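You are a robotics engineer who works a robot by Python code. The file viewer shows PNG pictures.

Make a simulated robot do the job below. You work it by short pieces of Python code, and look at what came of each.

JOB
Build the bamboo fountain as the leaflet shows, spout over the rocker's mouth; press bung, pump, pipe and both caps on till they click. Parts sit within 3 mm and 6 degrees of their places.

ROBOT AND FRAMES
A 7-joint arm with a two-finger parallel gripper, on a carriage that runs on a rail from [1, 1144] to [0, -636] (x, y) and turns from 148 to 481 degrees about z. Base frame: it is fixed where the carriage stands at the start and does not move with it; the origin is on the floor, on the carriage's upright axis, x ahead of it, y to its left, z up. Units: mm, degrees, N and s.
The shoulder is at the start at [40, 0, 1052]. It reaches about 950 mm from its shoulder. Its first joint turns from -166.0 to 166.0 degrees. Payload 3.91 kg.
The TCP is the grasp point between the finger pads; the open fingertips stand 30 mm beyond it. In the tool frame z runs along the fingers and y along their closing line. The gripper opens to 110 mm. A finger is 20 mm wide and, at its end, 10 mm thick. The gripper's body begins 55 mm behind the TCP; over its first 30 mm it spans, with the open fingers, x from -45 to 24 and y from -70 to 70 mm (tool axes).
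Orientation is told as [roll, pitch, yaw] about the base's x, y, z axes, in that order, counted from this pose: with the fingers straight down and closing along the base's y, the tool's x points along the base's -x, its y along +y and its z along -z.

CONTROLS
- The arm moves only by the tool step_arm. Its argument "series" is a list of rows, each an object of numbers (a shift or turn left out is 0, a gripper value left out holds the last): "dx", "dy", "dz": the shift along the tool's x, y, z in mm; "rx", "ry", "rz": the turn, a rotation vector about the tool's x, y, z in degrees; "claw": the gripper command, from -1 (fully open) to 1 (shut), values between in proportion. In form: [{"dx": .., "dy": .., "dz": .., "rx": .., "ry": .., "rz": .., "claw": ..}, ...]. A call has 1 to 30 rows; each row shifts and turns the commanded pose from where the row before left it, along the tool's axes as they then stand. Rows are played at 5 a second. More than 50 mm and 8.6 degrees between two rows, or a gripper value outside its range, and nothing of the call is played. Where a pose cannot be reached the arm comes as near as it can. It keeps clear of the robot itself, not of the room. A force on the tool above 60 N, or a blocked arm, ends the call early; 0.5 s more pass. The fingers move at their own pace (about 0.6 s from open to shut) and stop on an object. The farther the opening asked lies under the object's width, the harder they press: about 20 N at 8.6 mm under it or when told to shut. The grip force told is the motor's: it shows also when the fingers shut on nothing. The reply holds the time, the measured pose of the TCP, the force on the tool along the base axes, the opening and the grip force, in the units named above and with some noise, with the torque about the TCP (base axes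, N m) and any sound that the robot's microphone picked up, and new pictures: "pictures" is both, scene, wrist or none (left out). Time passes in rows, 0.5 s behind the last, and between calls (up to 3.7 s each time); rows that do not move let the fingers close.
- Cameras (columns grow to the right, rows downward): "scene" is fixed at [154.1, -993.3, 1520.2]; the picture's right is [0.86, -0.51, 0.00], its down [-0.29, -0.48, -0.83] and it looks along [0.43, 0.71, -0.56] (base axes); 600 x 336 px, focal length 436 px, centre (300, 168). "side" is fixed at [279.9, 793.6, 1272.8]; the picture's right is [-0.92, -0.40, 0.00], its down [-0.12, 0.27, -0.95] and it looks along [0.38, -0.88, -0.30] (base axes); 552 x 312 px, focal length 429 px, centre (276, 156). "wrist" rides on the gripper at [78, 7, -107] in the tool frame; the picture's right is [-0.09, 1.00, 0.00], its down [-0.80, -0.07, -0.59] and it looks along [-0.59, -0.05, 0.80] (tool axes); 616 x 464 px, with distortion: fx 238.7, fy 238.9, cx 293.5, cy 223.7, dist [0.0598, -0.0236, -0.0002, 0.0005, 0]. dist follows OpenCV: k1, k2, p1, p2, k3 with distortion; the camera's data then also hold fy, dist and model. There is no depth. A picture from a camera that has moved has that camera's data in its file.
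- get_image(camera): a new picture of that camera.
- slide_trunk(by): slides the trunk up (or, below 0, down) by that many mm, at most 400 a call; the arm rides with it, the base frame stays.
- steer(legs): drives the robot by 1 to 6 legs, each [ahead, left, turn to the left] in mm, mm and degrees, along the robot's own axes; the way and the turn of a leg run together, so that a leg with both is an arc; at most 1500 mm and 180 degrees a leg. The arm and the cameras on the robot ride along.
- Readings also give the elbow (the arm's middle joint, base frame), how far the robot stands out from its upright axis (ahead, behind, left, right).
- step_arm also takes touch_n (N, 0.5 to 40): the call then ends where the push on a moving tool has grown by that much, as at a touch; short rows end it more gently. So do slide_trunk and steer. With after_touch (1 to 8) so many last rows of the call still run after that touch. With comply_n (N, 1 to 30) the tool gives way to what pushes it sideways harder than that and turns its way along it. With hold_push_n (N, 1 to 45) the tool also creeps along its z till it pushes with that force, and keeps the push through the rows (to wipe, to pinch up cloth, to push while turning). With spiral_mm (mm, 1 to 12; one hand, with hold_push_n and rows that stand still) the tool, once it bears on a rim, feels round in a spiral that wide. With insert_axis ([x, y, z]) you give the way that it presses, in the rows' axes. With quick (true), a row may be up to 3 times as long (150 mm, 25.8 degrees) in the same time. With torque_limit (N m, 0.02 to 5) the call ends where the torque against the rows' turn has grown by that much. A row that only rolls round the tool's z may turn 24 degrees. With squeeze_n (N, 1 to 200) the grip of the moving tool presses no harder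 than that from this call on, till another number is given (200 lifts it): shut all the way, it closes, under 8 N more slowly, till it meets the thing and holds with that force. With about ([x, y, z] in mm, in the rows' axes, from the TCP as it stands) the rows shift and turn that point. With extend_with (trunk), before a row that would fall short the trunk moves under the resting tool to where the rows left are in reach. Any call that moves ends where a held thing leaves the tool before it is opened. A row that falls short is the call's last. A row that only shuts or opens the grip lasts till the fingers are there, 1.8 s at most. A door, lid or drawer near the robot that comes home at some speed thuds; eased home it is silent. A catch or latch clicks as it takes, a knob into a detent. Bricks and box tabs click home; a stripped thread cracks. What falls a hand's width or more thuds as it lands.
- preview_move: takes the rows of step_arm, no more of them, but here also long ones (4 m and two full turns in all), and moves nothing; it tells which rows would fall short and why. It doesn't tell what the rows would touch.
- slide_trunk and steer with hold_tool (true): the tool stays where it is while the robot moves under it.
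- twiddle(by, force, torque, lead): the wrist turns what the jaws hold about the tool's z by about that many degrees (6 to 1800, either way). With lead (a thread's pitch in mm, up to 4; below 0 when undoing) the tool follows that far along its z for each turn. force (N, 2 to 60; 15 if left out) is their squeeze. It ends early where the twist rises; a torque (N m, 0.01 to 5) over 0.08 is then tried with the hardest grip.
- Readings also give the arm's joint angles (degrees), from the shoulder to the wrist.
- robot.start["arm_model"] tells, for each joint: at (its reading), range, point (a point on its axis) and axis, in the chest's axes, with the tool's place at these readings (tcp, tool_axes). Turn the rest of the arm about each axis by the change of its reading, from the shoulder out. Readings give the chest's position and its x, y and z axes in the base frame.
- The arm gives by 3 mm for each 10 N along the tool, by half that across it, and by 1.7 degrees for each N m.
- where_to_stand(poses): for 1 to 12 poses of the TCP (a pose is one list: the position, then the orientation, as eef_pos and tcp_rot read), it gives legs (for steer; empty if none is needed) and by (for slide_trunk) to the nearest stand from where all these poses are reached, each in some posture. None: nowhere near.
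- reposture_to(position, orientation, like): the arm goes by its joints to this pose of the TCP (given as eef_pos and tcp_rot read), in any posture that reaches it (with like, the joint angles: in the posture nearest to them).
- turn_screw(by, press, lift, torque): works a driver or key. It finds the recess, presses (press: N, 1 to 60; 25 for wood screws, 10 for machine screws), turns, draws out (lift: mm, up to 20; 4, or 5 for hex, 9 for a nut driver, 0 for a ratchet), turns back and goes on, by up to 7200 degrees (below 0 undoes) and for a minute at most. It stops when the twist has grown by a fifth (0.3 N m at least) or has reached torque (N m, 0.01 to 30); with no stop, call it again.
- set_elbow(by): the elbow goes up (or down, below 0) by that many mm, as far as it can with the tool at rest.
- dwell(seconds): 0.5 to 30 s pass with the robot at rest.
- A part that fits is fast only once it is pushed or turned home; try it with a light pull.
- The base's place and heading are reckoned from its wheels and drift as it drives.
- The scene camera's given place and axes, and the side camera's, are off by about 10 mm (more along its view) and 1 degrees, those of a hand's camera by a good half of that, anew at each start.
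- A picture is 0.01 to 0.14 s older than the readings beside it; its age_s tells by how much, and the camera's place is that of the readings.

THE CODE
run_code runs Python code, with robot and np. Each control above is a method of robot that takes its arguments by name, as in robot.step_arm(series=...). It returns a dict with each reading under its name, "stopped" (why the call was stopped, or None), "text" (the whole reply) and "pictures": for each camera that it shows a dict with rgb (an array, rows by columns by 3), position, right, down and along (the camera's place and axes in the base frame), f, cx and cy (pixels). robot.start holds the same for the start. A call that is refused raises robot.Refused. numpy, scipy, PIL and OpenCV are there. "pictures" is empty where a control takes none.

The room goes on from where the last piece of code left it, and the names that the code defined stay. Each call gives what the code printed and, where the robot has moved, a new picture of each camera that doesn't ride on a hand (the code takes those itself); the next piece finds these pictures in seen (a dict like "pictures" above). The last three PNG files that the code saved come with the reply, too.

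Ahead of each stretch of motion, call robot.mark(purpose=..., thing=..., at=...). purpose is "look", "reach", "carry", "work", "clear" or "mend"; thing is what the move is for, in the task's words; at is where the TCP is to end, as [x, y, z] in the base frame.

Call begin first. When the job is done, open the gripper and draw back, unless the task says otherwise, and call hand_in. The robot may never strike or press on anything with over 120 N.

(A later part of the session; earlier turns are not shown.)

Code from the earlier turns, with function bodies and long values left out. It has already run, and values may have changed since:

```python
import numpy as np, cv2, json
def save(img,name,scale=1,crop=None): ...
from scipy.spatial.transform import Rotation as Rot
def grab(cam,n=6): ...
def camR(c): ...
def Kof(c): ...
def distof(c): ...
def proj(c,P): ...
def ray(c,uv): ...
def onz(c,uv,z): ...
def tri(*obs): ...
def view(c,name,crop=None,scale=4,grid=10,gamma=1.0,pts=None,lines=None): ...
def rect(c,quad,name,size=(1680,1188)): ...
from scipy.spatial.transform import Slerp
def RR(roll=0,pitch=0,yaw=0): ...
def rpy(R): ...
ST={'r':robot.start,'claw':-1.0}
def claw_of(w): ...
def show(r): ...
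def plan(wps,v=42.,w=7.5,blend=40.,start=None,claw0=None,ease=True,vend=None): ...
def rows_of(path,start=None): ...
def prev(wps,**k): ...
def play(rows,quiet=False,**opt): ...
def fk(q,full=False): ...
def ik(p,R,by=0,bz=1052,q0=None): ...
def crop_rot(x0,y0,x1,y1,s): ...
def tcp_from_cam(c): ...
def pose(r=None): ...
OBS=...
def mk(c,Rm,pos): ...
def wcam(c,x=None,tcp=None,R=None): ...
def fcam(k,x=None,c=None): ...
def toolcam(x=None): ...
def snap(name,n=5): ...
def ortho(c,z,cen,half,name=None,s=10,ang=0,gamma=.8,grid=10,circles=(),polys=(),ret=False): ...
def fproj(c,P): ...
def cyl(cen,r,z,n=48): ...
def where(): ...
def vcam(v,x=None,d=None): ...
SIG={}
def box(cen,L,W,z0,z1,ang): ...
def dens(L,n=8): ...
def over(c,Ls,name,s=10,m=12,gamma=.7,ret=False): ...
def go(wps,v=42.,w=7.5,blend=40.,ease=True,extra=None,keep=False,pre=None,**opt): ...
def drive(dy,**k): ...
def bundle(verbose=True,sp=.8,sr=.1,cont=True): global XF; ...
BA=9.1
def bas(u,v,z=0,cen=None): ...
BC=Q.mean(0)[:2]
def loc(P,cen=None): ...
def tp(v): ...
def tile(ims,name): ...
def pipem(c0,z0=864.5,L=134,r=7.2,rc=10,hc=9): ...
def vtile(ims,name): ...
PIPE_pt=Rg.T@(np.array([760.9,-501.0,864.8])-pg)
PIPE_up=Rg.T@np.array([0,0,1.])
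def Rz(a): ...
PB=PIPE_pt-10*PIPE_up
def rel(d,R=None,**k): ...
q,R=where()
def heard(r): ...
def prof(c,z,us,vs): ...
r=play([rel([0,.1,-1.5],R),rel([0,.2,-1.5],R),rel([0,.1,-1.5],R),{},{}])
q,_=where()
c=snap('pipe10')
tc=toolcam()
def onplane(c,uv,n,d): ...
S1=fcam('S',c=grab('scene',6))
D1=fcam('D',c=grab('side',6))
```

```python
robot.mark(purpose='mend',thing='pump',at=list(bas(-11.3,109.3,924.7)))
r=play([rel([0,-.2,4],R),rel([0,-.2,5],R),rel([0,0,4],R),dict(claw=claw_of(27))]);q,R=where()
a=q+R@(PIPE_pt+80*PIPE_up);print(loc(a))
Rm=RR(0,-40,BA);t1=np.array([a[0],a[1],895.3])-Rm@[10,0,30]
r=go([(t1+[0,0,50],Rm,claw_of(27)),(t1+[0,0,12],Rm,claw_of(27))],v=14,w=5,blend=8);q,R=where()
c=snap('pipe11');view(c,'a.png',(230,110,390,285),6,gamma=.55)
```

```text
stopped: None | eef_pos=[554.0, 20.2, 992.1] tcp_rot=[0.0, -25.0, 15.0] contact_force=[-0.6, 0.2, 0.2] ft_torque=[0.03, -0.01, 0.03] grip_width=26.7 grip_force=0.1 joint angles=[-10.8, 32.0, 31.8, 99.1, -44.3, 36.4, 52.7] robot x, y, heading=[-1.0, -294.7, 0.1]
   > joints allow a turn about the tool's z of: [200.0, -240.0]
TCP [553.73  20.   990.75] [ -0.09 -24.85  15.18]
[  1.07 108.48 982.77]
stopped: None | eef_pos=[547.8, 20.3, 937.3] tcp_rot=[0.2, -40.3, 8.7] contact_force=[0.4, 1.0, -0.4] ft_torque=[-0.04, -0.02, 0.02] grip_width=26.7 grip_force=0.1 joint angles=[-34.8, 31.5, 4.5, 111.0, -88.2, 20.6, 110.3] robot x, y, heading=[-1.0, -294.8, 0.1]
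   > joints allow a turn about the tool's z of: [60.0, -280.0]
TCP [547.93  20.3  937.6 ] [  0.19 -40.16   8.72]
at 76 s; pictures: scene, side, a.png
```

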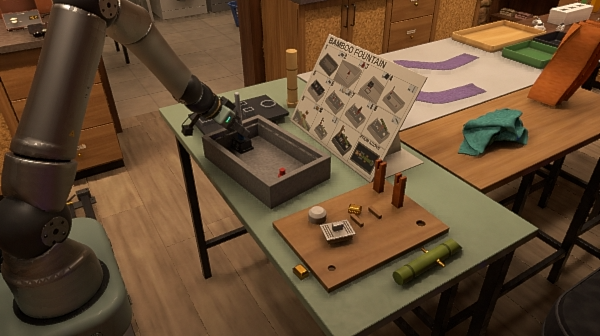

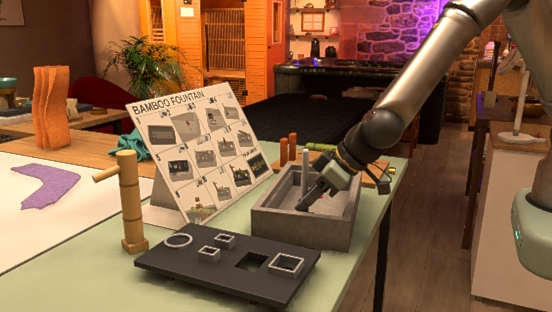

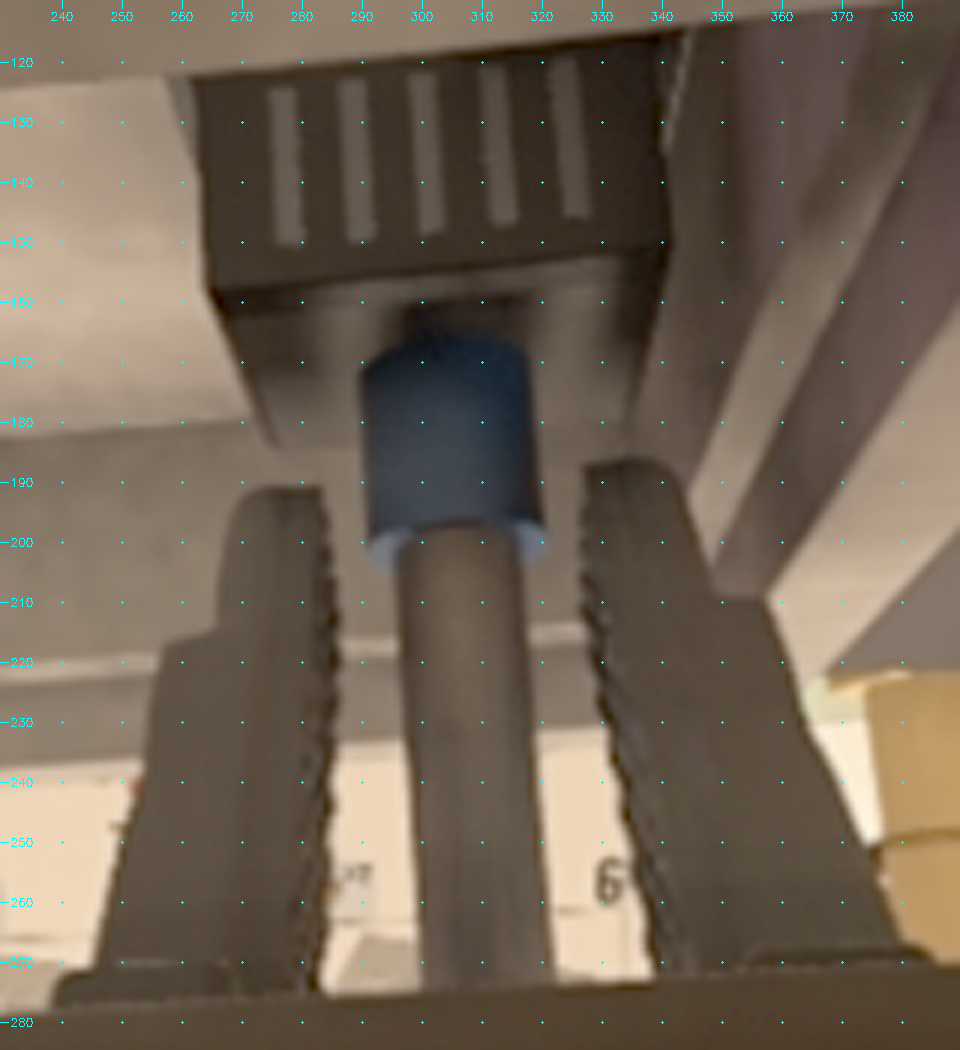

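```python
rows=[rel([0,0,-4],R),rel([0,0,-4],R),rel([0,0,-2.5],R)]+[rel([0,0,-1.5],R)]*9
r=play(rows,touch_n=24);q,_=where()
c=snap('pipe12');view(c,'a.png',(230,110,390,285),6,gamma=.55)
```

```text
stopped: stopped in row 12: the force on the tool changed by as much as was asked; the commanded pose now lies on the row's line, as far along as the tool got | eef_pos=[548.0, 20.3, 928.0] tcp_rot=[0.1, -40.9, 8.8] contact_force=[-0.4, 0.5, 4.4] ft_torque=[-0.07, -0.06, -0.01] grip_width=26.7 grip_force=0.1 joint angles=[-35.5, 32.8, 3.8, 111.1, -93.2, 20.7, 115.6] robot x, y, heading=[-1.0, -294.7, 0.1]
   > joints allow a turn about the tool's z of: [60.0, -280.0]
   > heard: snap
   > stopped in row 12: the force on the tool changed by as much as was asked; the commanded pose now lies on the row's line, as far along as the tool got
TCP [547.53  21.3  927.36] [ -0.01 -40.89   8.86]
at 79 s; pictures: scene, side, a.png
```

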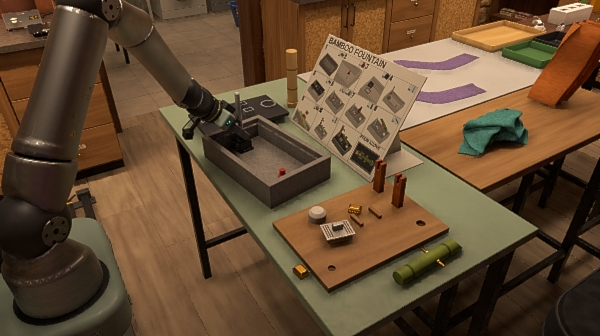

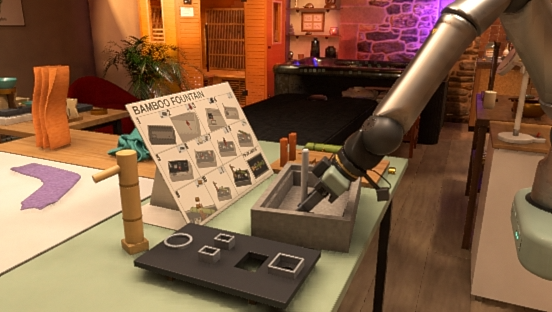

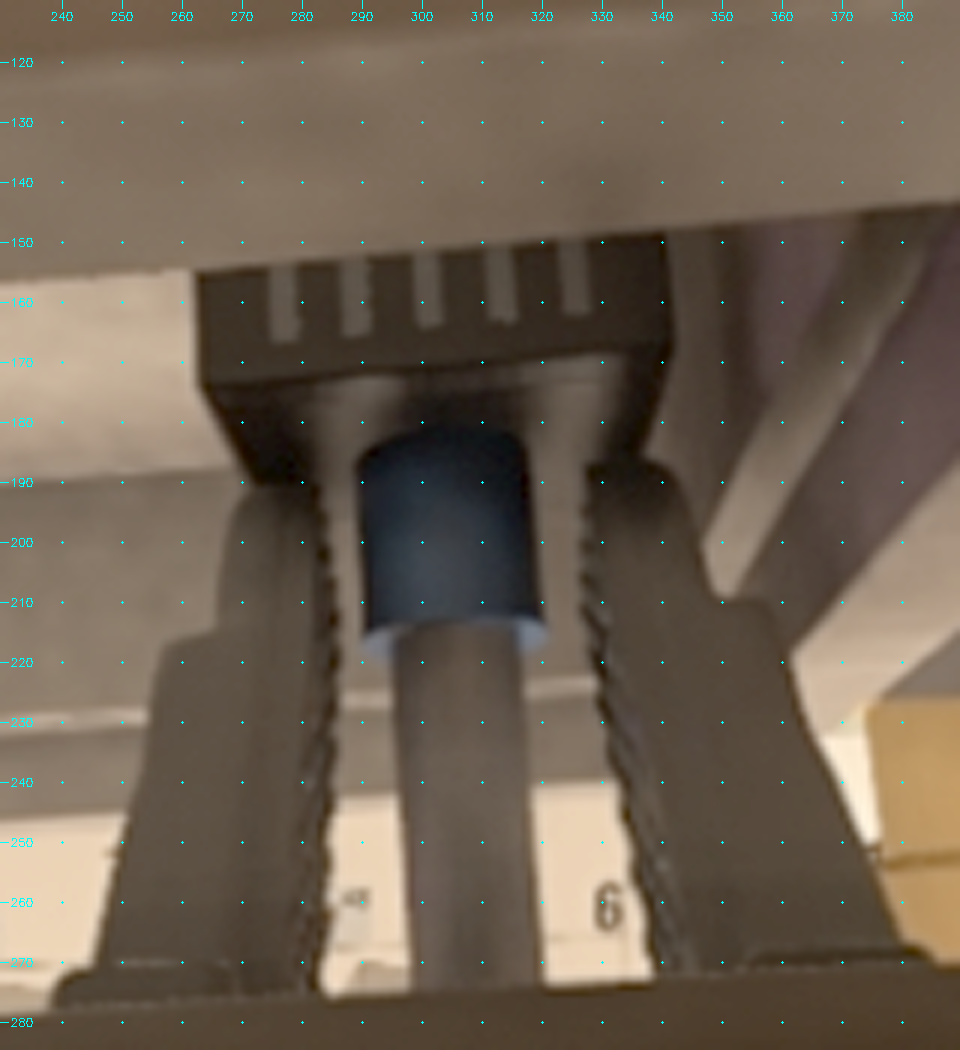

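```python
robot.mark(purpose='work',thing='pump and pipe',at=list(q+[0,0,4]))
r=play([rel([0,0,3],R),rel([0,0,2.5],R),dict(claw=1.0),rel([0,0,1],R),rel([0,0,1],R),{},{}]);q,_=where()
```

```text
stopped: None | eef_pos=[547.3, 20.5, 932.5] tcp_rot=[-0.1, -40.0, 9.0] contact_force=[0.6, -1.6, -6.9] ft_torque=[-0.03, 0.0, 0.02] grip_width=18.2 grip_force=19.7 joint angles=[-35.0, 32.2, 4.3, 110.9, -88.9, 20.6, 111.0] robot x, y, heading=[-1.0, -294.8, 0.1]
   > mean force: [0.88, -0.88, -5.73]
   > joints allow a turn about the tool's z of: [60.0, -280.0]
TCP [547.04  20.56 931.74] [ -0.23 -40.07   8.87]
at 81 s; pictures: scene, side
```

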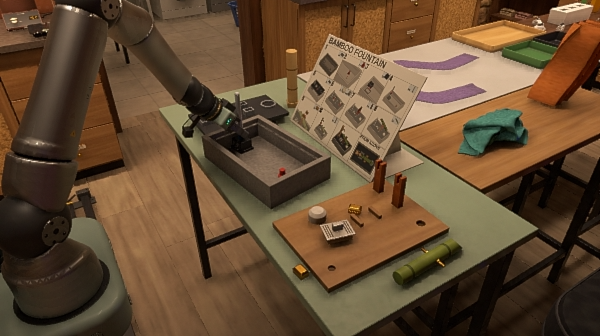

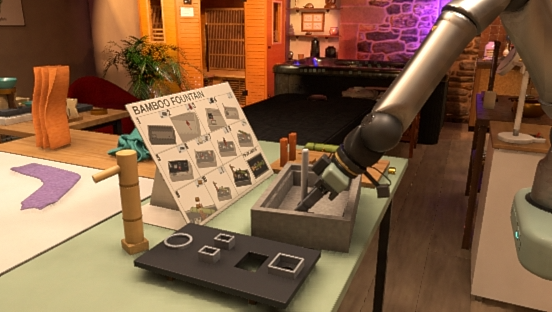

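```python
for P_,R_ in (((650,205,912),RR()),((635,190,1100),RR(0,0,-5)),((577,-106,1100),RR(0,0,-81)),((577,-106,945),RR(0,0,-81))):
    print(ik(P_,R_,-95))
q,R=pose()
robot.mark(purpose='clear',thing='pipe',at=[480,5,1030])
r=go([(q-55*R[:,2],R,claw_of(40)),((490,5,1030),RR(0,-12,0),claw_of(100))],pre=[dict(claw=claw_of(36))],blend=25,v=35)
robot.mark(purpose='reach',thing='lid',at=[649,205,912])
drive(200);where()
c=snap('lid0');view(c,'a.png',None,2.5,grid=20,gamma=.8)
ortho(c,879.7,(629.5,204.6),(160,100),'b.png',s=5,grid=20,gamma=.7)
```

```text
(array([-26.09,  56.15,   0.22,  58.41,  -0.19,  65.44,  26.28]), np.float64(4.769940209082184e-05))
(array([-25.35,  45.62,   0.58,  48.11,  -0.41,  86.27,  30.77]), np.float64(7.76636844720989e-05))
(array([-10.74,  23.88, -16.34,  85.8 ,   6.91,  71.32,  74.5 ]), np.float64(0.0001254553011791244))
(array([-14.59,  34.25, -21.41,  97.28,  15.25,  51.36,  67.96]), np.float64(0.00014148147432098003))
stopped: None | eef_pos=[488.7, 4.9, 1031.6] tcp_rot=[0.4, -12.2, -0.1] contact_force=[-0.2, 0.6, 0.0] ft_torque=[0.03, 0.01, -0.01] grip_width=100.0 grip_force=0.1 joint angles=[-14.1, 24.8, 29.1, 99.2, -24.9, 51.6, 54.2] robot x, y, heading=[-1.0, -294.7, 0.1]
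   > joints allow a turn about the tool's z of: [130.0, -250.0]
   > heard: pop
stopped: None | eef_pos=[490.1, 201.9, 1030.9] tcp_rot=[0.3, -12.4, 0.2] contact_force=[0.1, 0.3, -0.3] ft_torque=[0.01, 0.01, -0.05] grip_width=100.0 grip_force=0.1 joint angles=[-14.0, 24.7, 29.1, 99.3, -24.9, 51.6, 54.2] robot x, y, heading=[-5.2, -103.9, -0.1]
TCP [ 488.74  201.06 1031.81] [  0.28 -12.21   0.14]
at 85 s; pictures: scene, side, a.png, b.png
```

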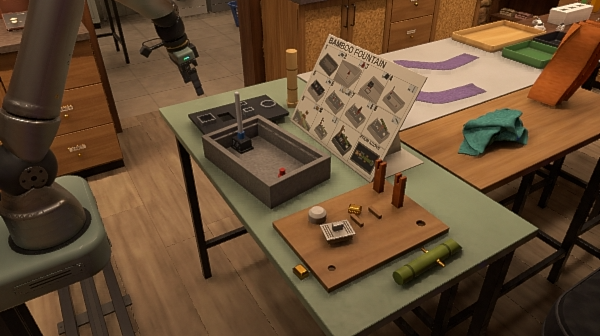

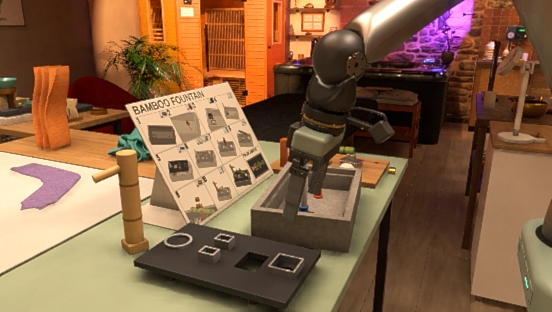

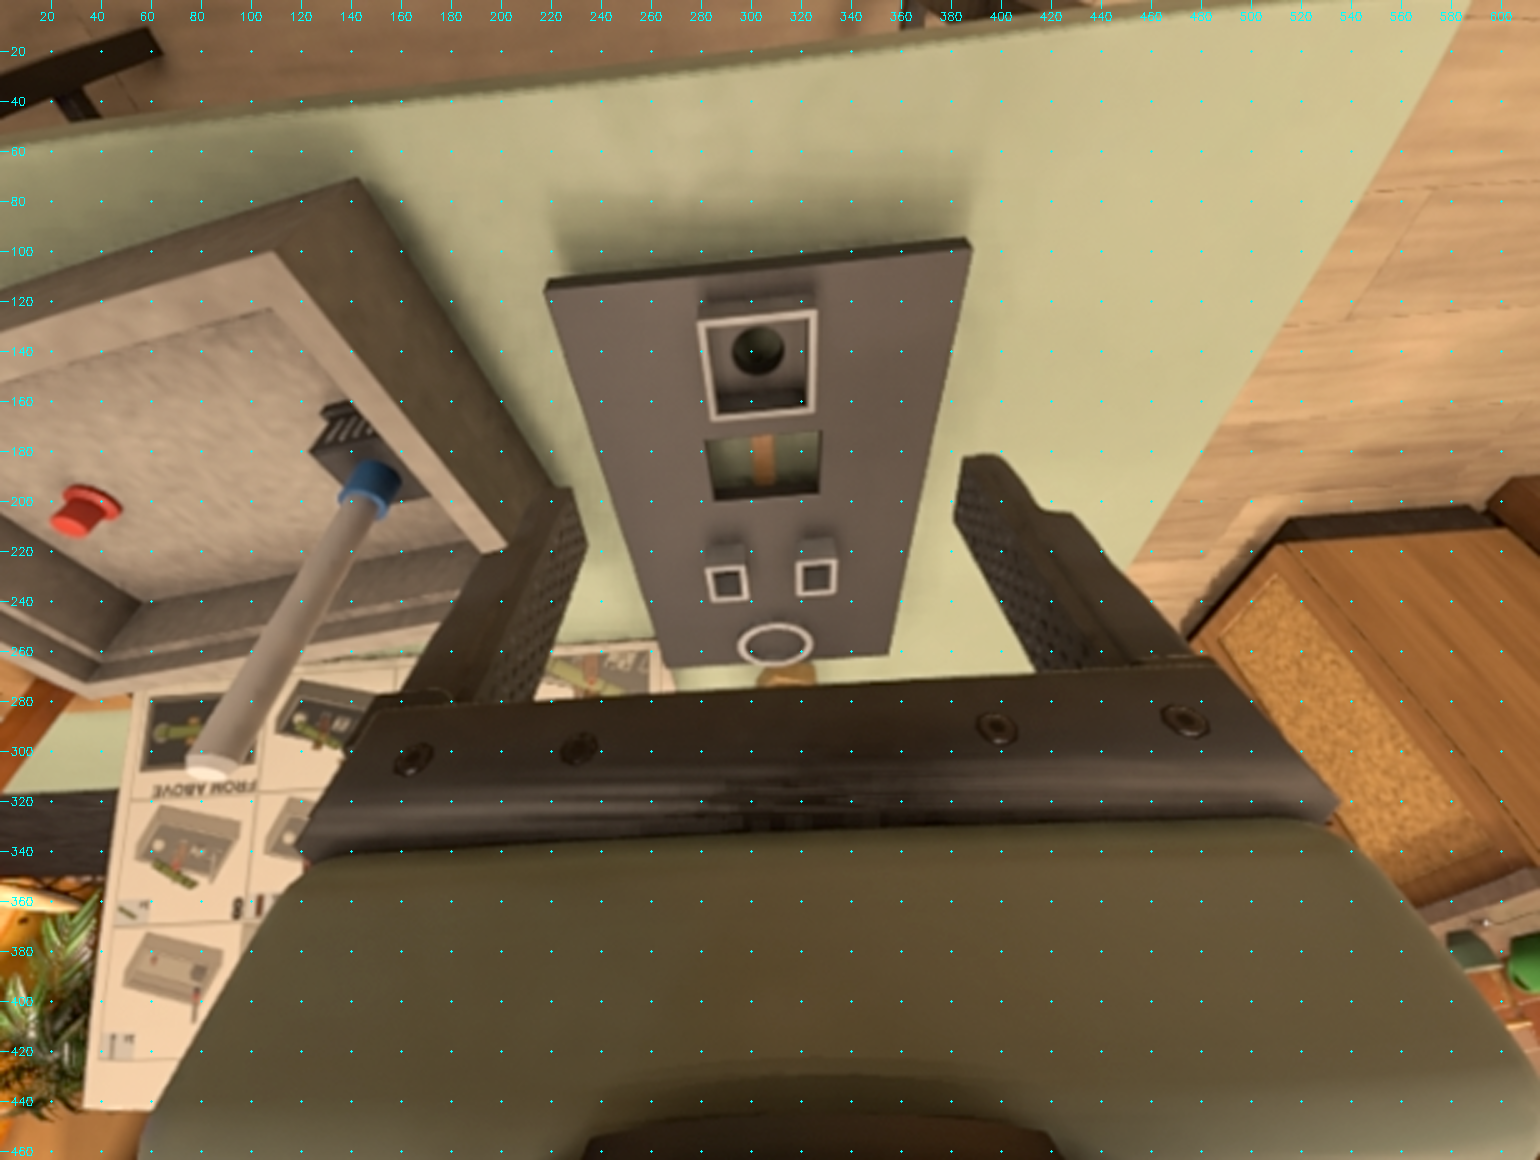

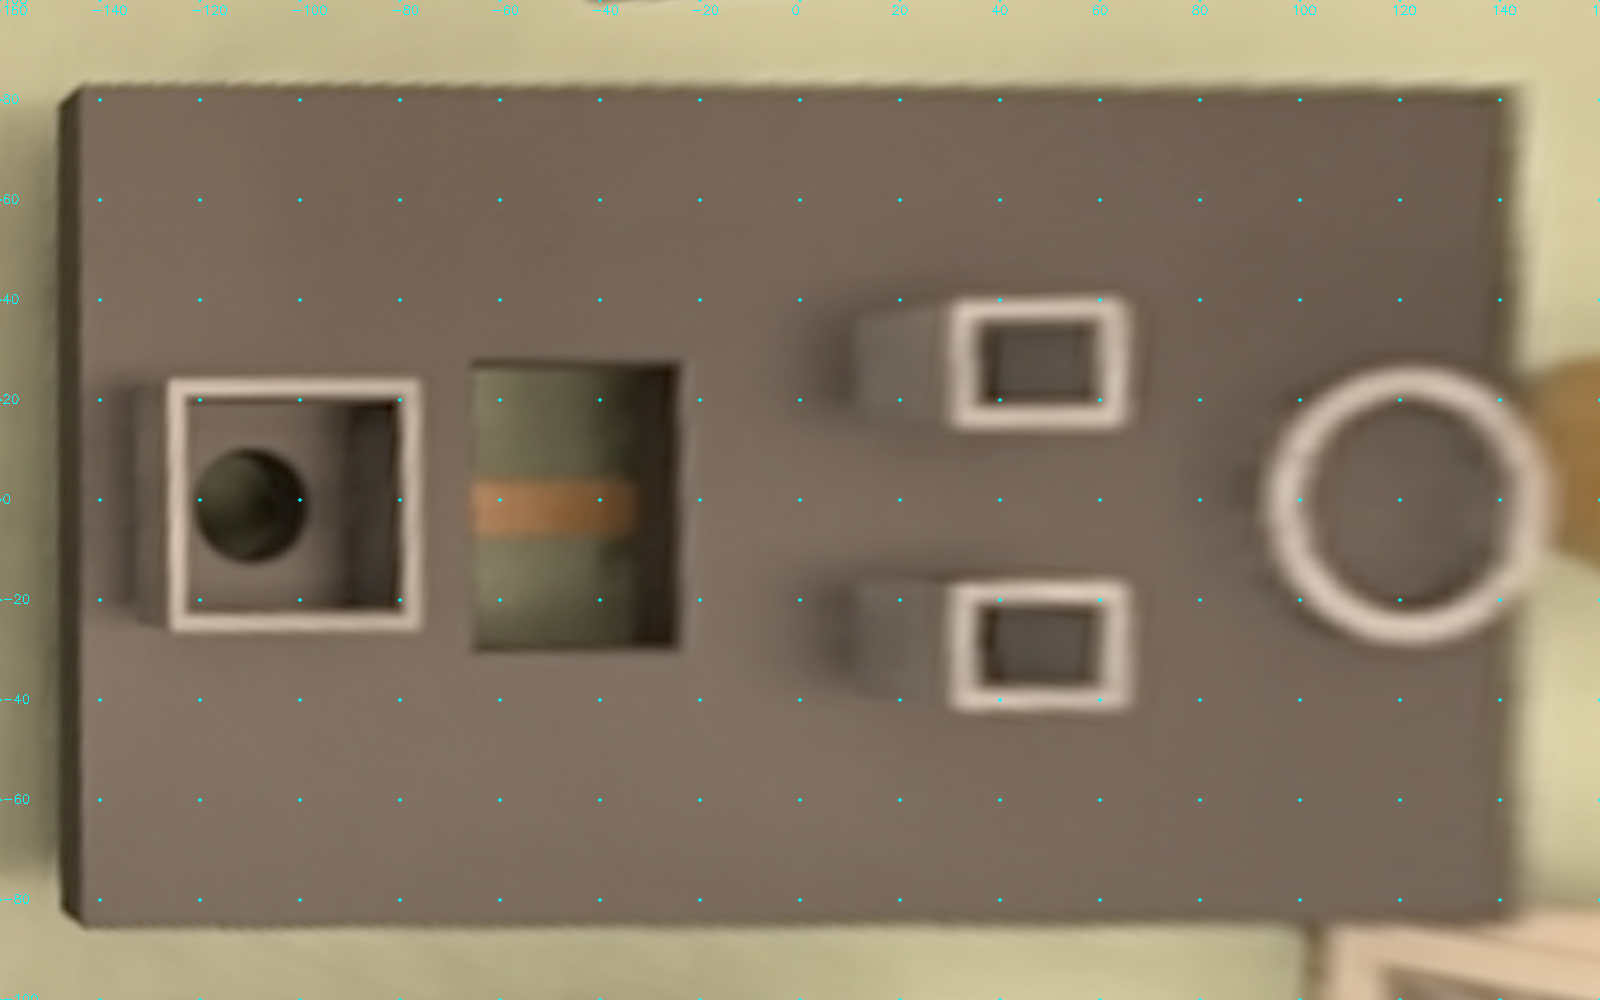

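```python
view(c,'a.png',(60,60,240,325),4,gamma=.7)
S2=fcam('S',c=grab('scene',8));D2=fcam('D',c=grab('side',8))
a0=np.array([556.7,21.5])
L=[cyl(a0,9.5,895.3),cyl(a0,9.5,915.3),cyl(a0,7,1036),cyl(a0,5,1039)]+box(a0,38,46,865.4,893.3,BA)[:2]
over(S2,L,'b.png',s=14,gamma=.6);over(c,L,'c.png',s=6,gamma=.6)
```

```text
at 85 s; pictures: a.png, b.png, c.png
```

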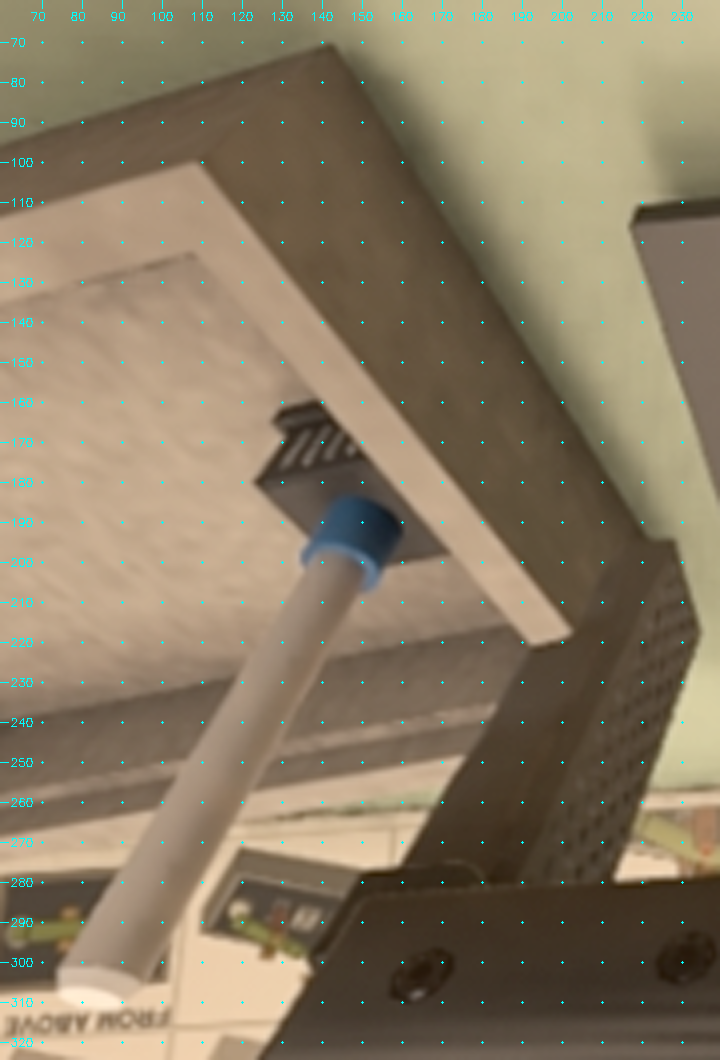

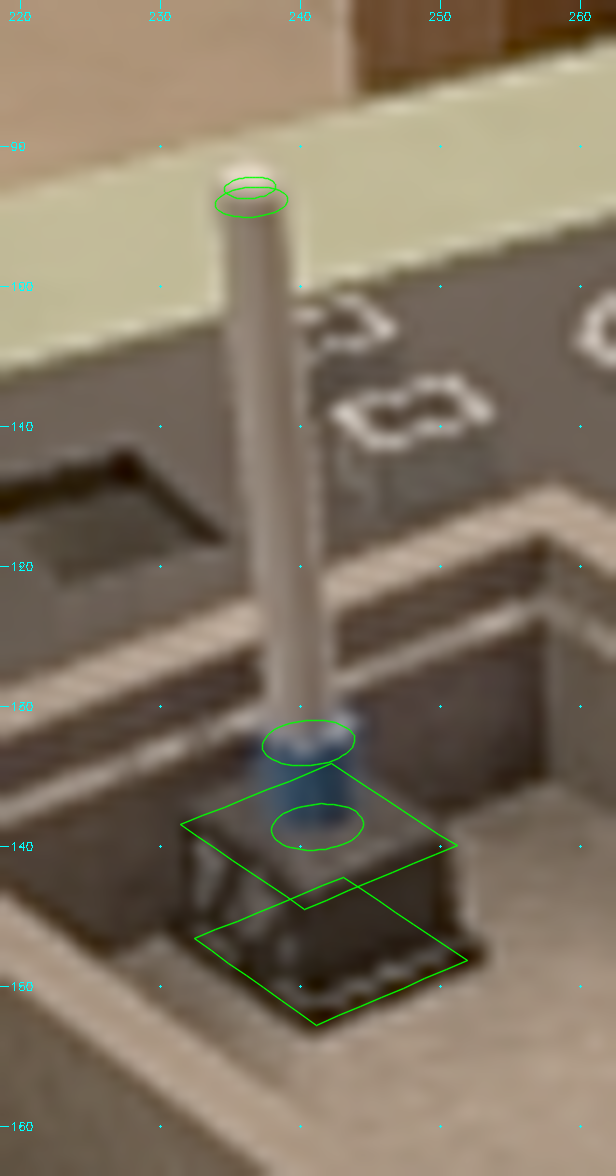

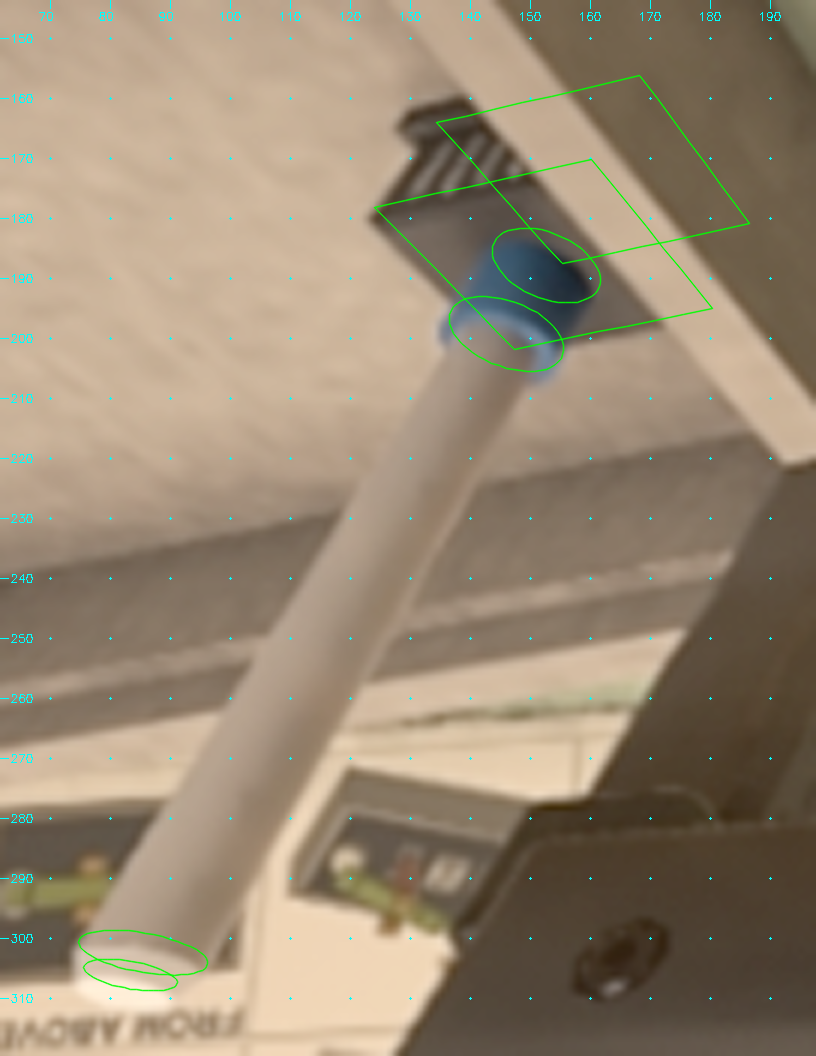

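```python
v='lid0'
for k,uv in {'bas_t_mp':(109,99.7),'bas_b_mp':(142.5,70.3),'rim_in_mp':(107.7,122.3),'rim_in_pp':(192,221)}.items(): OBS[k][v]=uv
view(c,'a.png',(205,85,400,280),7,gamma=.7)
q0=np.array(ST['r']['joint angles'])
for yaw in (9,25,45):
    Rm=RR(0,-40,yaw);t1=np.array([556.7,21.5,899.5])-Rm@[10,0,30]
    print(yaw,ik(t1,Rm,-98,q0=q0))
    prev([(t1-110*Rm[:,2],Rm,claw_of(50)),(t1,Rm,claw_of(36))],blend=40)
```

```text
9 (array([  35.21,   39.15,   59.68,  128.69, -118.44,   34.64,  106.4 ]), np.float64(0.0004756751686496111))
9 rows
every row is in reach
25 (array([ -2.16,  23.83,   7.38, 128.02, -38.09, -12.94,  23.03]), np.float64(0.00021931343752657685))
10 rows
every row is in reach
45 (array([ 14.25,  27.29,  19.5 , 123.53, -90.96, -17.81,  51.72]), np.float64(0.00039080899327163755))
12 rows
every row is in reach
at 85 s; pictures: scene, side, a.png
```

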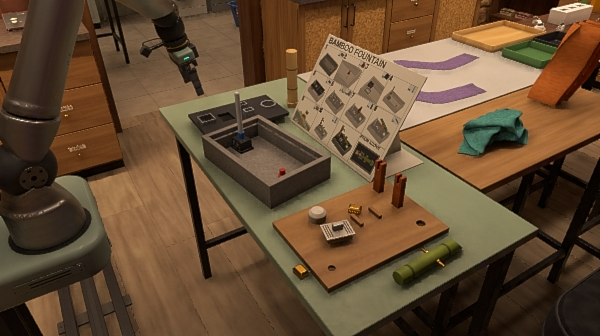

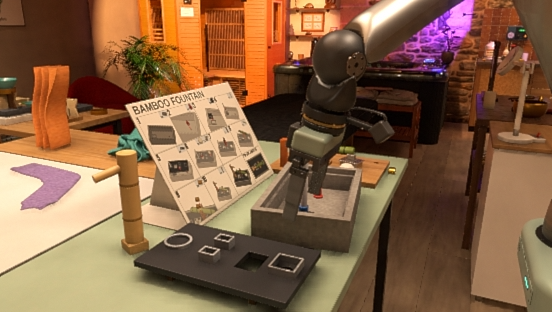

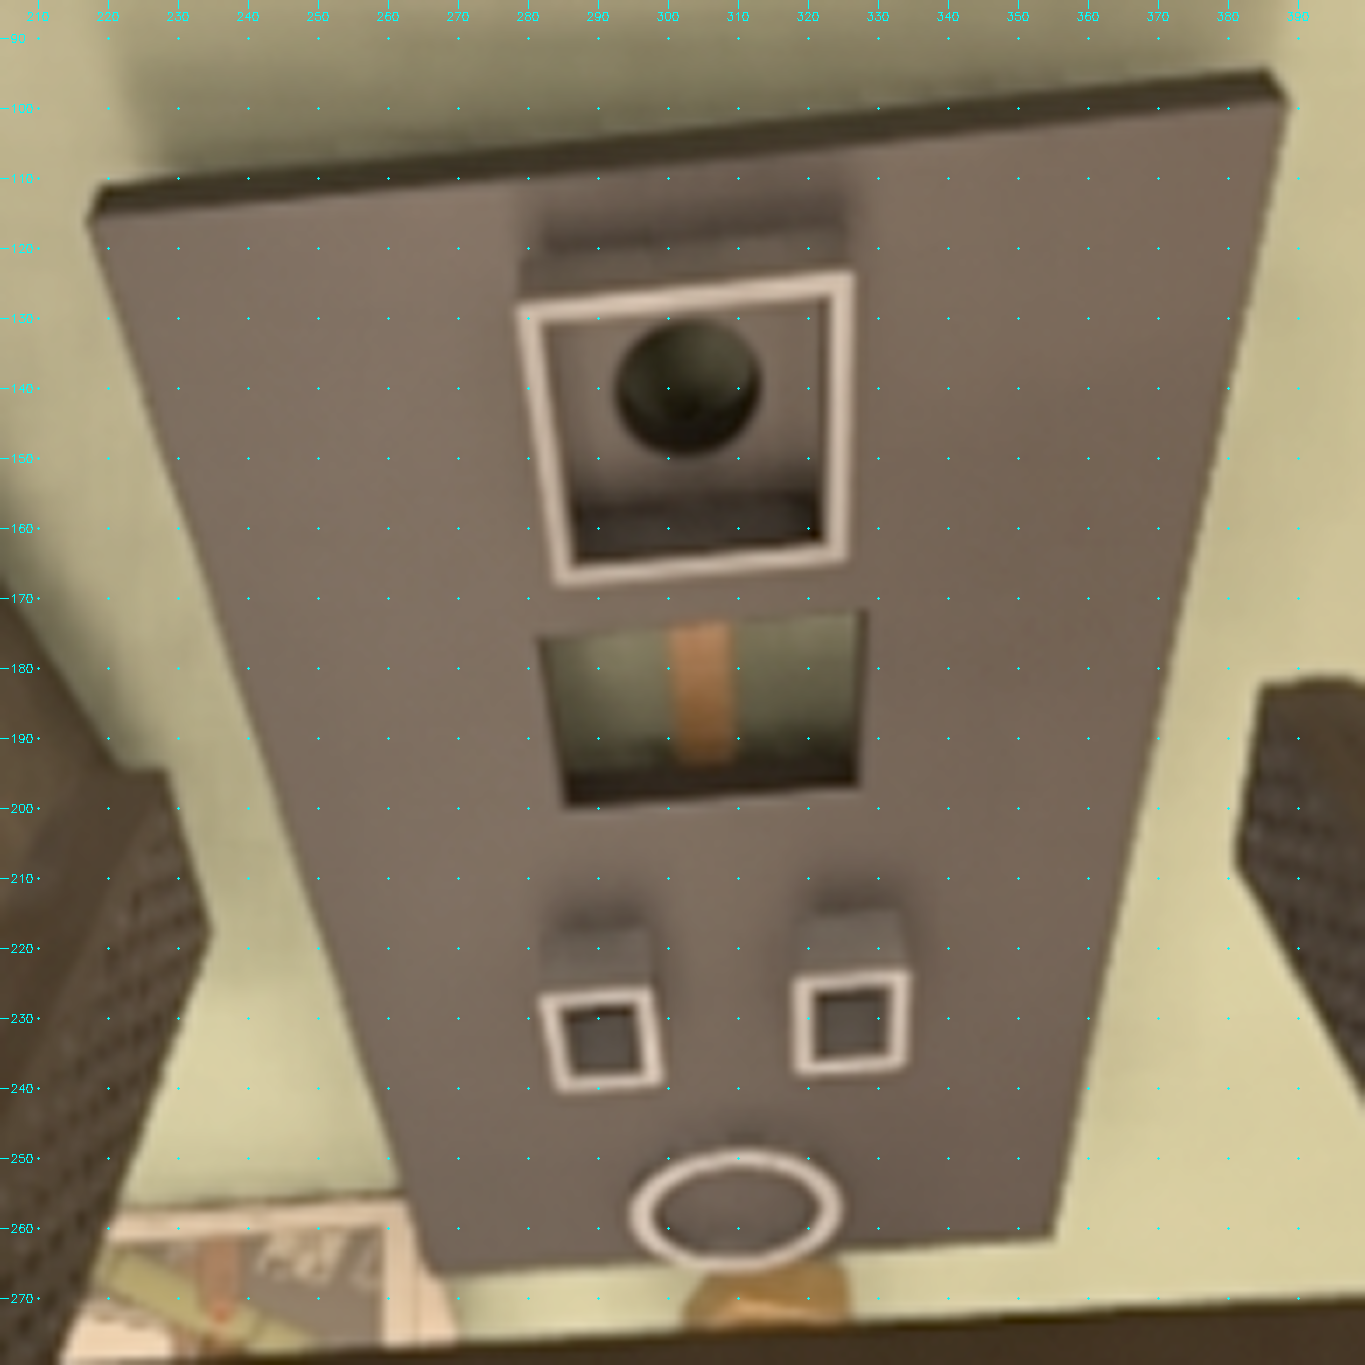

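```python
for k,uv in {'lid_mm':(216.7,115.7),'lid_mp':(388.7,99),'lid_pp':(355.2,261.7),'lid_pm':(266,267),'sq_mm':(278,128),'sq_mp':(326.5,123),'sq_pp':(325.5,164.7),'sq_pm':(283.7,168.3),'op_mm':(281.2,175.3),'op_mp':(328.7,171.5),'op_pp':(327.4,197.2),'op_pm':(285,200.3),'sock2':(290.4,233.2),'sock1':(326,230.6),'ring':(309.7,257.8)}.items(): OBS[k][v]=uv
SIG[v]=np.array([3,3,1,.1,.1,.2])
bundle(['sq_mm','sq_mp','sq_pp','sq_pm','op_mm','op_mp','op_pp','op_pm','sock1','sock2','ring','lid_mm','lid_mp','lid_pp','lid_pm','noz'])
def simpath(wps,by,**k):
    q=np.array(ST['r']['joint angles'],float);out=[]
    for p_,R_,_ in plan(wps,**k):
        q,e=ik(p_,R_,by,q0=q);out.append(np.r_[q,e])
    return np.array(out)
for yaw in (75,99):
    Rm=RR(0,-40,yaw);t1=np.array([556.7,21.5,899.5])-Rm@[10,0,30]
    wps=[((480,20,1060),RR(0,-12,40),claw_of(70)),(t1-120*Rm[:,2],Rm,claw_of(50)),(t1,Rm,claw_of(36))]
    print(simpath(wps,-98,blend=60).round(0)[::2])
```

```text
{'w': array([ 6.12, -6.98, -3.85, -0.44,  0.19,  0.28]), 'S': array([-13.95, -16.88,  13.4 ,   0.35,   0.09,  -1.01]), 'D': array([ 0.83,  2.32,  4.42, -0.24,  0.3 ,  0.75])} [ 9.56 29.16  0.87] sd [0.33 0.2  0.61 0.07 0.06 0.06] cost 382.39313632450757 440
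contact brd_mm 0.11610844537062803
F [-0.07 -0.13  0.12  0.39  0.29  0.01 -0.03  0.16  0.15  0.2  -0.33  0.28 -0.03  0.29  0.16 -0.   -0.12 -0.78 -0.22 -0.28  0.27 -0.65]
A [ 0.1  -0.22  0.04 -0.01  0.01  0.01]
B [ 0.09  0.22  0.33 -0.02 -0.02  0.08]
W0 [ 0.37  0.73 -0.61 -0.04  0.03  0.  ]
bung0 [ 0.14 -0.87 -0.14 -0.03 -0.01 -0.02]
bung1 [-0.17  0.16  0.61  0.03 -0.01  0.03]
bung2 [-0.16  0.98 -0.58 -0.05  0.05 -0.05]
bung3 [-0.12 -0.88 -0.45 -0.01 -0.03 -0.13]
lid0 [ 0.25  1.24  0.28 -0.09  0.05  0.1 ]
pipe0 [ 0.16 -0.35  0.19 -0.02  0.05  0.08]
pipe2 [-0.86 -0.21  0.28 -0.11  0.   -0.01]
pipe3 [-0.04 -1.41  0.93  0.2  -0.07  0.03]
pump0 [ 1.61 -0.96  0.44  0.02 -0.02 -0.02]
pump1 [ 0.33 -0.8  -0.34 -0.02  0.01  0.05]
pump2 [-1.13  1.31 -0.22 -0.01  0.03 -0.14]
pump3 [-0.83  0.41 -0.77 -0.03  0.08  0.07]
bas_t_pm [ 698.06 -228.88  921.06] {'S': [0.2, -0.4], 'D': [-1.2, 0.7], 'A': [0.0, -0.6], 'B': [-0.2, 0.1]}
lid_mp [485.73 288.2  879.79] {'S': [-0.1, -0.5], 'D': [-0.1, 0.7], 'lid0': [-0.3, -0.0]}
lid_pp [772.9  288.52 879.72] {'S': [-0.0, 0.0], 'D': [-0.0, 0.1], 'W0': [-0.1, 0.5], 'pipe3': [0.3, -0.1], 'lid0': [-0.3, 0.1]}
lid_pm [772.75 120.53 879.74] {'S': [0.0, -0.1], 'D': [-0.6, -0.2], 'A': [0.2, 0.2], 'B': [-0.0, -0.2], 'bung2': [0.1, 0.1], 'pump2': [0.0, 0.2], 'pump3': [-0.0, -0.4], 'lid0': [-0.3, -0.2]}
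lid_mm [486.13 120.06 879.73] {'D': [0.1, -0.3], 'W0': [0.2, 0.2], 'pipe3': [-0.2, 0.0], 'lid0': [0.2, -0.3]}
ring [740.86 204.86 886.15] {'S': [0.3, 0.1], 'D': [0.1, -0.0], 'pipe3': [0.1, 0.2], 'lid0': [-0.0, -0.2]}
sock1 [655.14 230.83 897.95] {'S': [-0.1, 0.2], 'D': [0.3, 0.4], 'W0': [0.0, 0.1], 'pipe3': [-0.1, 0.2], 'lid0': [0.1, 0.1]}
sock2 [655.23 178.61 897.94] {'S': [0.4, 0.1], 'D': [0.5, 0.0], 'W0': [-0.0, 0.2], 'pipe3': [0.0, 0.3], 'lid0': [0.2, -0.2]}
brd_mp [ 475.12 -316.68  864.73] {'S': [-0.1, -0.9], 'D': [-0.5, -1.1], 'A': [0.1, 0.1], 'W0': [0.6, 0.3], 'bung0': [-0.0, -0.0], 'pump0': [-0.4, -0.4]}
floor_pp [630.08  62.41 864.25] {'bung2': [-0.3, -0.7], 'A': [-0.4, 0.5], 'S': [0.1, -0.1], 'pump2': [-0.6, 0.0], 'pump3': [0.6, 0.8]}
rim_in_pp [634.36  68.36 921.08] {'pump2': [0.6, -0.5], 'S': [-0.5, -0.4], 'D': [-0.2, 0.2], 'pipe3': [-0.5, -0.0], 'lid0': [16.8, 20.7]}
p2_mm [ 753.37 -432.72  949.91] {'pipe0': [-0.2, 0.3], 'pipe2': [0.4, -0.1], 'bung2': [0.1, 0.0], 'bung3': [-0.3, -0.1], 'S': [1.0, 0.9]}
noz [556.61  21.06 909.85] {'pipe3': [-0.2, -0.2], 'pump3': [-0.1, 0.2]}
sq_mm [496.6  180.44 894.08] {'pipe3': [-0.0, 0.1], 'W0': [0.0, 0.6], 'D': [0.3, 0.2], 'lid0': [-0.0, -0.2]}
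sq_mp [496.23 228.09 894.09] {'pipe3': [-0.1, -0.4], 'W0': [0.3, -0.1], 'D': [-0.5, -0.3], 'lid0': [0.0, 0.1]}
sq_pp [543.49 228.68 894.14] {'pipe3': [-0.1, -0.3], 'W0': [-0.6, -0.6], 'D': [-0.4, -0.8], 'lid0': [0.5, -0.1]}
sq_pm [543.81 180.86 894.1 ] {'pipe3': [-0.2, 0.1], 'W0': [0.2, -0.3], 'D': [0.2, 0.1], 'lid0': [0.1, -0.1]}
op_mm [563.99 175.82 879.74] {'pipe3': [-0.5, 0.1], 'D': [0.9, -0.0], 'W0': [0.4, -0.3], 'lid0': [0.5, -0.0]}
op_mp [564.54 233.42 879.65] {'pipe3': [0.4, 0.3], 'D': [0.2, 0.1], 'S': [-0.6, -0.1], 'lid0': [-0.5, 0.5]}
op_pp [605.76 232.82 879.79] {'pipe3': [0.4, -0.0], 'D': [-0.7, 0.2], 'W0': [-0.4, -0.1], 'S': [0.1, 0.2], 'lid0': [-0.5, -0.1]}
op_pm [605.6  175.41 879.76] {'pipe3': [0.3, 0.1], 'D': [-0.2, -0.1], 'W0': [-0.5, 0.1], 'S': [0.2, 0.3], 'lid0': [-0.0, -0.2]}
[[-11.  23.  30. 102. -24.  50.  49.   0.]
 [  2.  17.  35. 108. -18.  46.  25.   0.]
 [ 15.  13.  38. 113.  -8.  45.  -4.   0.]
 [ 28.  13.  42. 115.   1.  43. -32.   0.]
 [ 42.  17.  49. 116.  12.  40. -59.   0.]
 [ 52.  26.  56. 114.  16.  40. -79.   0.]
 [ 52.  38.  57. 111.  14.  38. -89.   0.]
 [ 43.  44.  52. 111.  12.  29. -88.   0.]]
[[-11.  23.  30. 102. -24.  50.  49.   0.]
 [  1.  18.  34. 108. -18.  46.  26.   0.]
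 [ 15.  13.  38. 113.  -9.  45.  -3.   0.]
 [ 26.  14.  42. 113.  -2.  45. -30.   0.]
 [ 37.  18.  47. 112.   6.  45. -52.   0.]
 [ 44.  26.  52. 108.   7.  48. -70.   0.]
 [ 47.  35.  55. 102.   6.  54. -84.   0.]
 [ 47.  44.  57.  96.   3.  60. -95.   0.]
 [ 42.  50.  55.  97.   1.  54. -97.   0.]
 [ 39.  53.  54.  98.  -0.  49. -96.   0.]]
at 85 s; pictures: none, as the robot has not moved
```

```python
del OBS['rim_in_pp']['lid0']
bundle(False)
def boxpts(x0,x1,y0,y1,z0,z1,d=4):
    X,Y,Z=[np.linspace(a,b,max(2,int(np.ceil((b-a)/d))+1)) for a,b in ((x0,x1),(y0,y1),(z0,z1))]
    G=np.stack(np.meshgrid(X,Y,Z,indexing='ij'),-1);m=np.zeros(G.shape[:3],bool);m[[0,-1]]=1;m[:,[0,-1]]=1;m[:,:,[0,-1]]=1;return G[m]
BODY={'body':np.vstack([boxpts(-26,26,-70,70,-105,-55,7),boxpts(-46,-24,-40,40,-120,-55,7),boxpts(-45,45,-45,45,-230,-105,10)]),'cam':np.vstack([boxpts(68,112,-20,20,-140,-96,7),boxpts(40,80,-10,10,-135,-115,7)])}
def handpts(w):
    h=w/2;f=np.vstack([boxpts(-10,10,h,h+10.5,0,30,3),boxpts(-10,10,h,h+15,-55,0,4)]);return {'fing':np.vstack([f,f*[1,-1,1]]),**BODY}
def sd_box(P,cen,L,W,z0,z1,ang):
    ca,sa=np.cos(np.radians(ang)),np.sin(np.radians(ang));d=P[:,:2]-np.array(cen[:2]);q=np.c_[np.abs(ca*d[:,0]+sa*d[:,1])-L/2,np.abs(-sa*d[:,0]+ca*d[:,1])-W/2,np.abs(P[:,2]-(z0+z1)/2)-(z1-z0)/2]
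    return np.linalg.norm(np.maximum(q,0),axis=1)+np.minimum(q.max(1),0)
def sd_cyl(P,cen,r,z0,z1):
    q=np.c_[np.linalg.norm(P[:,:2]-np.array(cen[:2]),axis=1)-r,np.abs(P[:,2]-(z0+z1)/2)-(z1-z0)/2];return np.linalg.norm(np.maximum(q,0),axis=1)+np.minimum(q.max(1),0)
def sd_cap(P,a,b,r):
    a=np.array(a,float);b=np.array(b,float);t=np.clip((P-a)@(b-a)/((b-a)@(b-a)),0,1);return np.linalg.norm(P-a-t[:,None]*(b-a),axis=1)-r
def sd_leaf(P):
    o=np.array([773,-95,853.]);up=np.array([152,0,261.]);Ln=np.linalg.norm(up);up/=Ln;n=np.array([-up[2],0,up[0]]);d=P-o
    q=np.c_[np.abs(d@up-Ln/2)-Ln/2,np.abs(d[:,1])-211,np.abs(d@n+2)-2];return np.linalg.norm(np.maximum(q,0),axis=1)+np.minimum(q.max(1),0)
OB={'table':lambda P:P[:,2]-852,'board':lambda P:sd_box(P,(640,-431.5),330,230,852,864.8,0),'leaflet':sd_leaf,
 'basin':lambda P:np.maximum(sd_box(P,BC,200,320,852,921.3,BA),-np.minimum(sd_box(P,BC,157,278,864,2000,BA),sd_box(P,BC,169,289,906,2000,BA))),
 'pump':lambda P:sd_box(P,(556.7,21.3),38,46,864,895.3,BA),'pipe':lambda P:np.minimum(sd_cyl(P,(556.7,21.3),7,895,1040),sd_cyl(P,(556.7,21.3),9.5,895,915.5)),
 'spout':lambda P:np.minimum(sd_cyl(P,(840.8,211),17,852,1050),sd_cyl(P,(840.8,211),29,852,872)),
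 'post1':lambda P:sd_box(P,(760.6,-350.7),16,24,860,950,0),'post2':lambda P:sd_box(P,(760.6,-421),16,24,860,950,0),
 'stone':lambda P:sd_cyl(P,(568,-364),22,864,893),'grate':lambda P:sd_box(P,(574.5,-435),66,50,864,900,-14.4),
 'lid':lambda P:np.minimum(sd_box(P,(629.4,204.4),287,168,852,879.7,0),sd_box(P,(600,204.7),210,76,852,898,0))}
def clear(wps,held=None,skip=(),sub=3,lim=40,**k):
    st=k.get('start') or pose();path=[(st[0],st[1],ST['claw'] if k.get('claw0') is None else k['claw0'])]+plan(wps,**k);res={}
    for i in range(len(path)-1):
        sl=Slerp([0,1],Rot.from_matrix([path[i][1],path[i+1][1]]))
        for t in np.arange(1,sub+1)/sub:
            p_=path[i][0]*(1-t)+path[i+1][0]*t;R_=sl([t]).as_matrix()[0];w=(1-(path[i][2]*(1-t)+path[i+1][2]*t))*55
            H=handpts(max(w,ST['r']['grip_width'] if held is not None else 0))
            if held is not None: H['held']=held
            for hn,pts in H.items():
                P=p_+pts@R_.T
                for on,f in OB.items():
                    if on in skip: continue
                    d=f(P).min()
                    if d<res.get((hn,on),(lim,))[0]: res[(hn,on)]=(round(float(d),1),i+1)
    print(len(path)-1,'rows; clearances:',sorted(res.items(),key=lambda x:x[1][0]))
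Rm=RR(0,-40,80);t1=np.array([556.7,21.3,899.5])-Rm@[10,0,30]
wps=[((480,-15,1060),RR(0,-15,45),claw_of(44)),(t1-125*Rm[:,2],Rm,claw_of(40)),(t1-45*Rm[:,2],Rm,claw_of(36))]
clear(wps+[(t1,Rm,claw_of(30))],blend=45)
```

```text
{'w': array([ 6.13, -7.02, -3.87, -0.44,  0.17,  0.28]), 'S': array([-13.76, -17.08,  13.41,   0.35,   0.11,  -1.01]), 'D': array([ 0.44,  1.76,  4.39, -0.24,  0.32,  0.74])} [ 9.56 29.15  0.87] sd [0.33 0.2  0.61 0.07 0.06 0.06] cost 172.77401248508477 438
contact brd_mm 0.11748655947690168
F [-0.08 -0.12  0.12  0.39  0.29  0.01 -0.04  0.15  0.15  0.2  -0.33  0.28 -0.03  0.29  0.16 -0.   -0.13 -0.78 -0.21 -0.28  0.27 -0.65]
A [ 0.13 -0.23  0.   -0.01  0.01  0.01]
B [ 0.09  0.18  0.34 -0.02 -0.02  0.08]
W0 [ 0.32  0.76 -0.58 -0.06  0.03  0.  ]
bung0 [ 0.15 -0.86 -0.14 -0.03 -0.01 -0.01]
bung1 [-0.17  0.18  0.6   0.03 -0.01  0.03]
bung2 [-0.16  0.97 -0.57 -0.05  0.05 -0.04]
bung3 [-0.11 -0.88 -0.44 -0.02 -0.03 -0.13]
lid0 [ 0.22  0.94  0.13 -0.04  0.05  0.05]
pipe0 [ 0.2  -0.34  0.17 -0.02  0.05  0.08]
pipe2 [-0.82 -0.19  0.25 -0.11  0.   -0.01]
pipe3 [-0.13 -1.25  1.01  0.16 -0.08  0.02]
pump0 [ 1.67 -0.96  0.38  0.01 -0.02 -0.02]
pump1 [ 0.37 -0.79 -0.37 -0.02  0.01  0.05]
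pump2 [-1.1   1.28  0.06 -0.02  0.05 -0.11]
pump3 [-0.84  0.43 -0.66 -0.03  0.08  0.08]
bas_t_pm [ 698.04 -228.87  921.09] {'S': [0.2, -0.4], 'D': [-1.2, 0.7], 'A': [0.0, -0.6], 'B': [-0.2, 0.1]}
brd_mp [ 475.14 -316.66  864.7 ] {'S': [-0.1, -0.9], 'D': [-0.5, -1.1], 'A': [0.1, 0.1], 'W0': [0.6, 0.4], 'bung0': [-0.0, -0.1], 'pump0': [-0.4, -0.4]}
floor_pp [630.11  62.54 864.26] {'bung2': [-0.3, -0.7], 'A': [-0.4, 0.5], 'S': [0.1, -0.1], 'pump2': [-0.5, 0.0], 'pump3': [0.6, 0.9]}
pump_b1 [ 465.8  -585.67  851.34] {'pump0': [0.3, 0.3], 'pump1': [-0.2, -0.0], 'S': [-0.8, 0.3]}
p2_mm [ 753.39 -432.7   949.9 ] {'pipe0': [-0.2, 0.3], 'pipe2': [0.4, -0.1], 'bung2': [0.1, 0.0], 'bung3': [-0.3, -0.1], 'S': [1.0, 0.9]}
sq_pp [543.29 228.51 894.31] {'pipe3': [-0.1, -0.3], 'W0': [-0.6, -0.6], 'D': [-0.4, -0.8], 'lid0': [0.5, -0.1]}
op_mm [563.76 175.71 879.91] {'pipe3': [-0.5, 0.1], 'D': [0.9, -0.1], 'W0': [0.4, -0.3], 'lid0': [0.5, 0.0]}
17 rows; clearances: [(('fing', 'pump'), (4.2, 17)), (('body', 'pipe'), (4.7, 17)), (('fing', 'pipe'), (5.5, 17)), (('fing', 'basin'), (7.3, 17)), (('cam', 'basin'), (12.9, 17)), (('body', 'basin'), (33.0, 17))]
at 85 s; pictures: none, as the robot has not moved
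```

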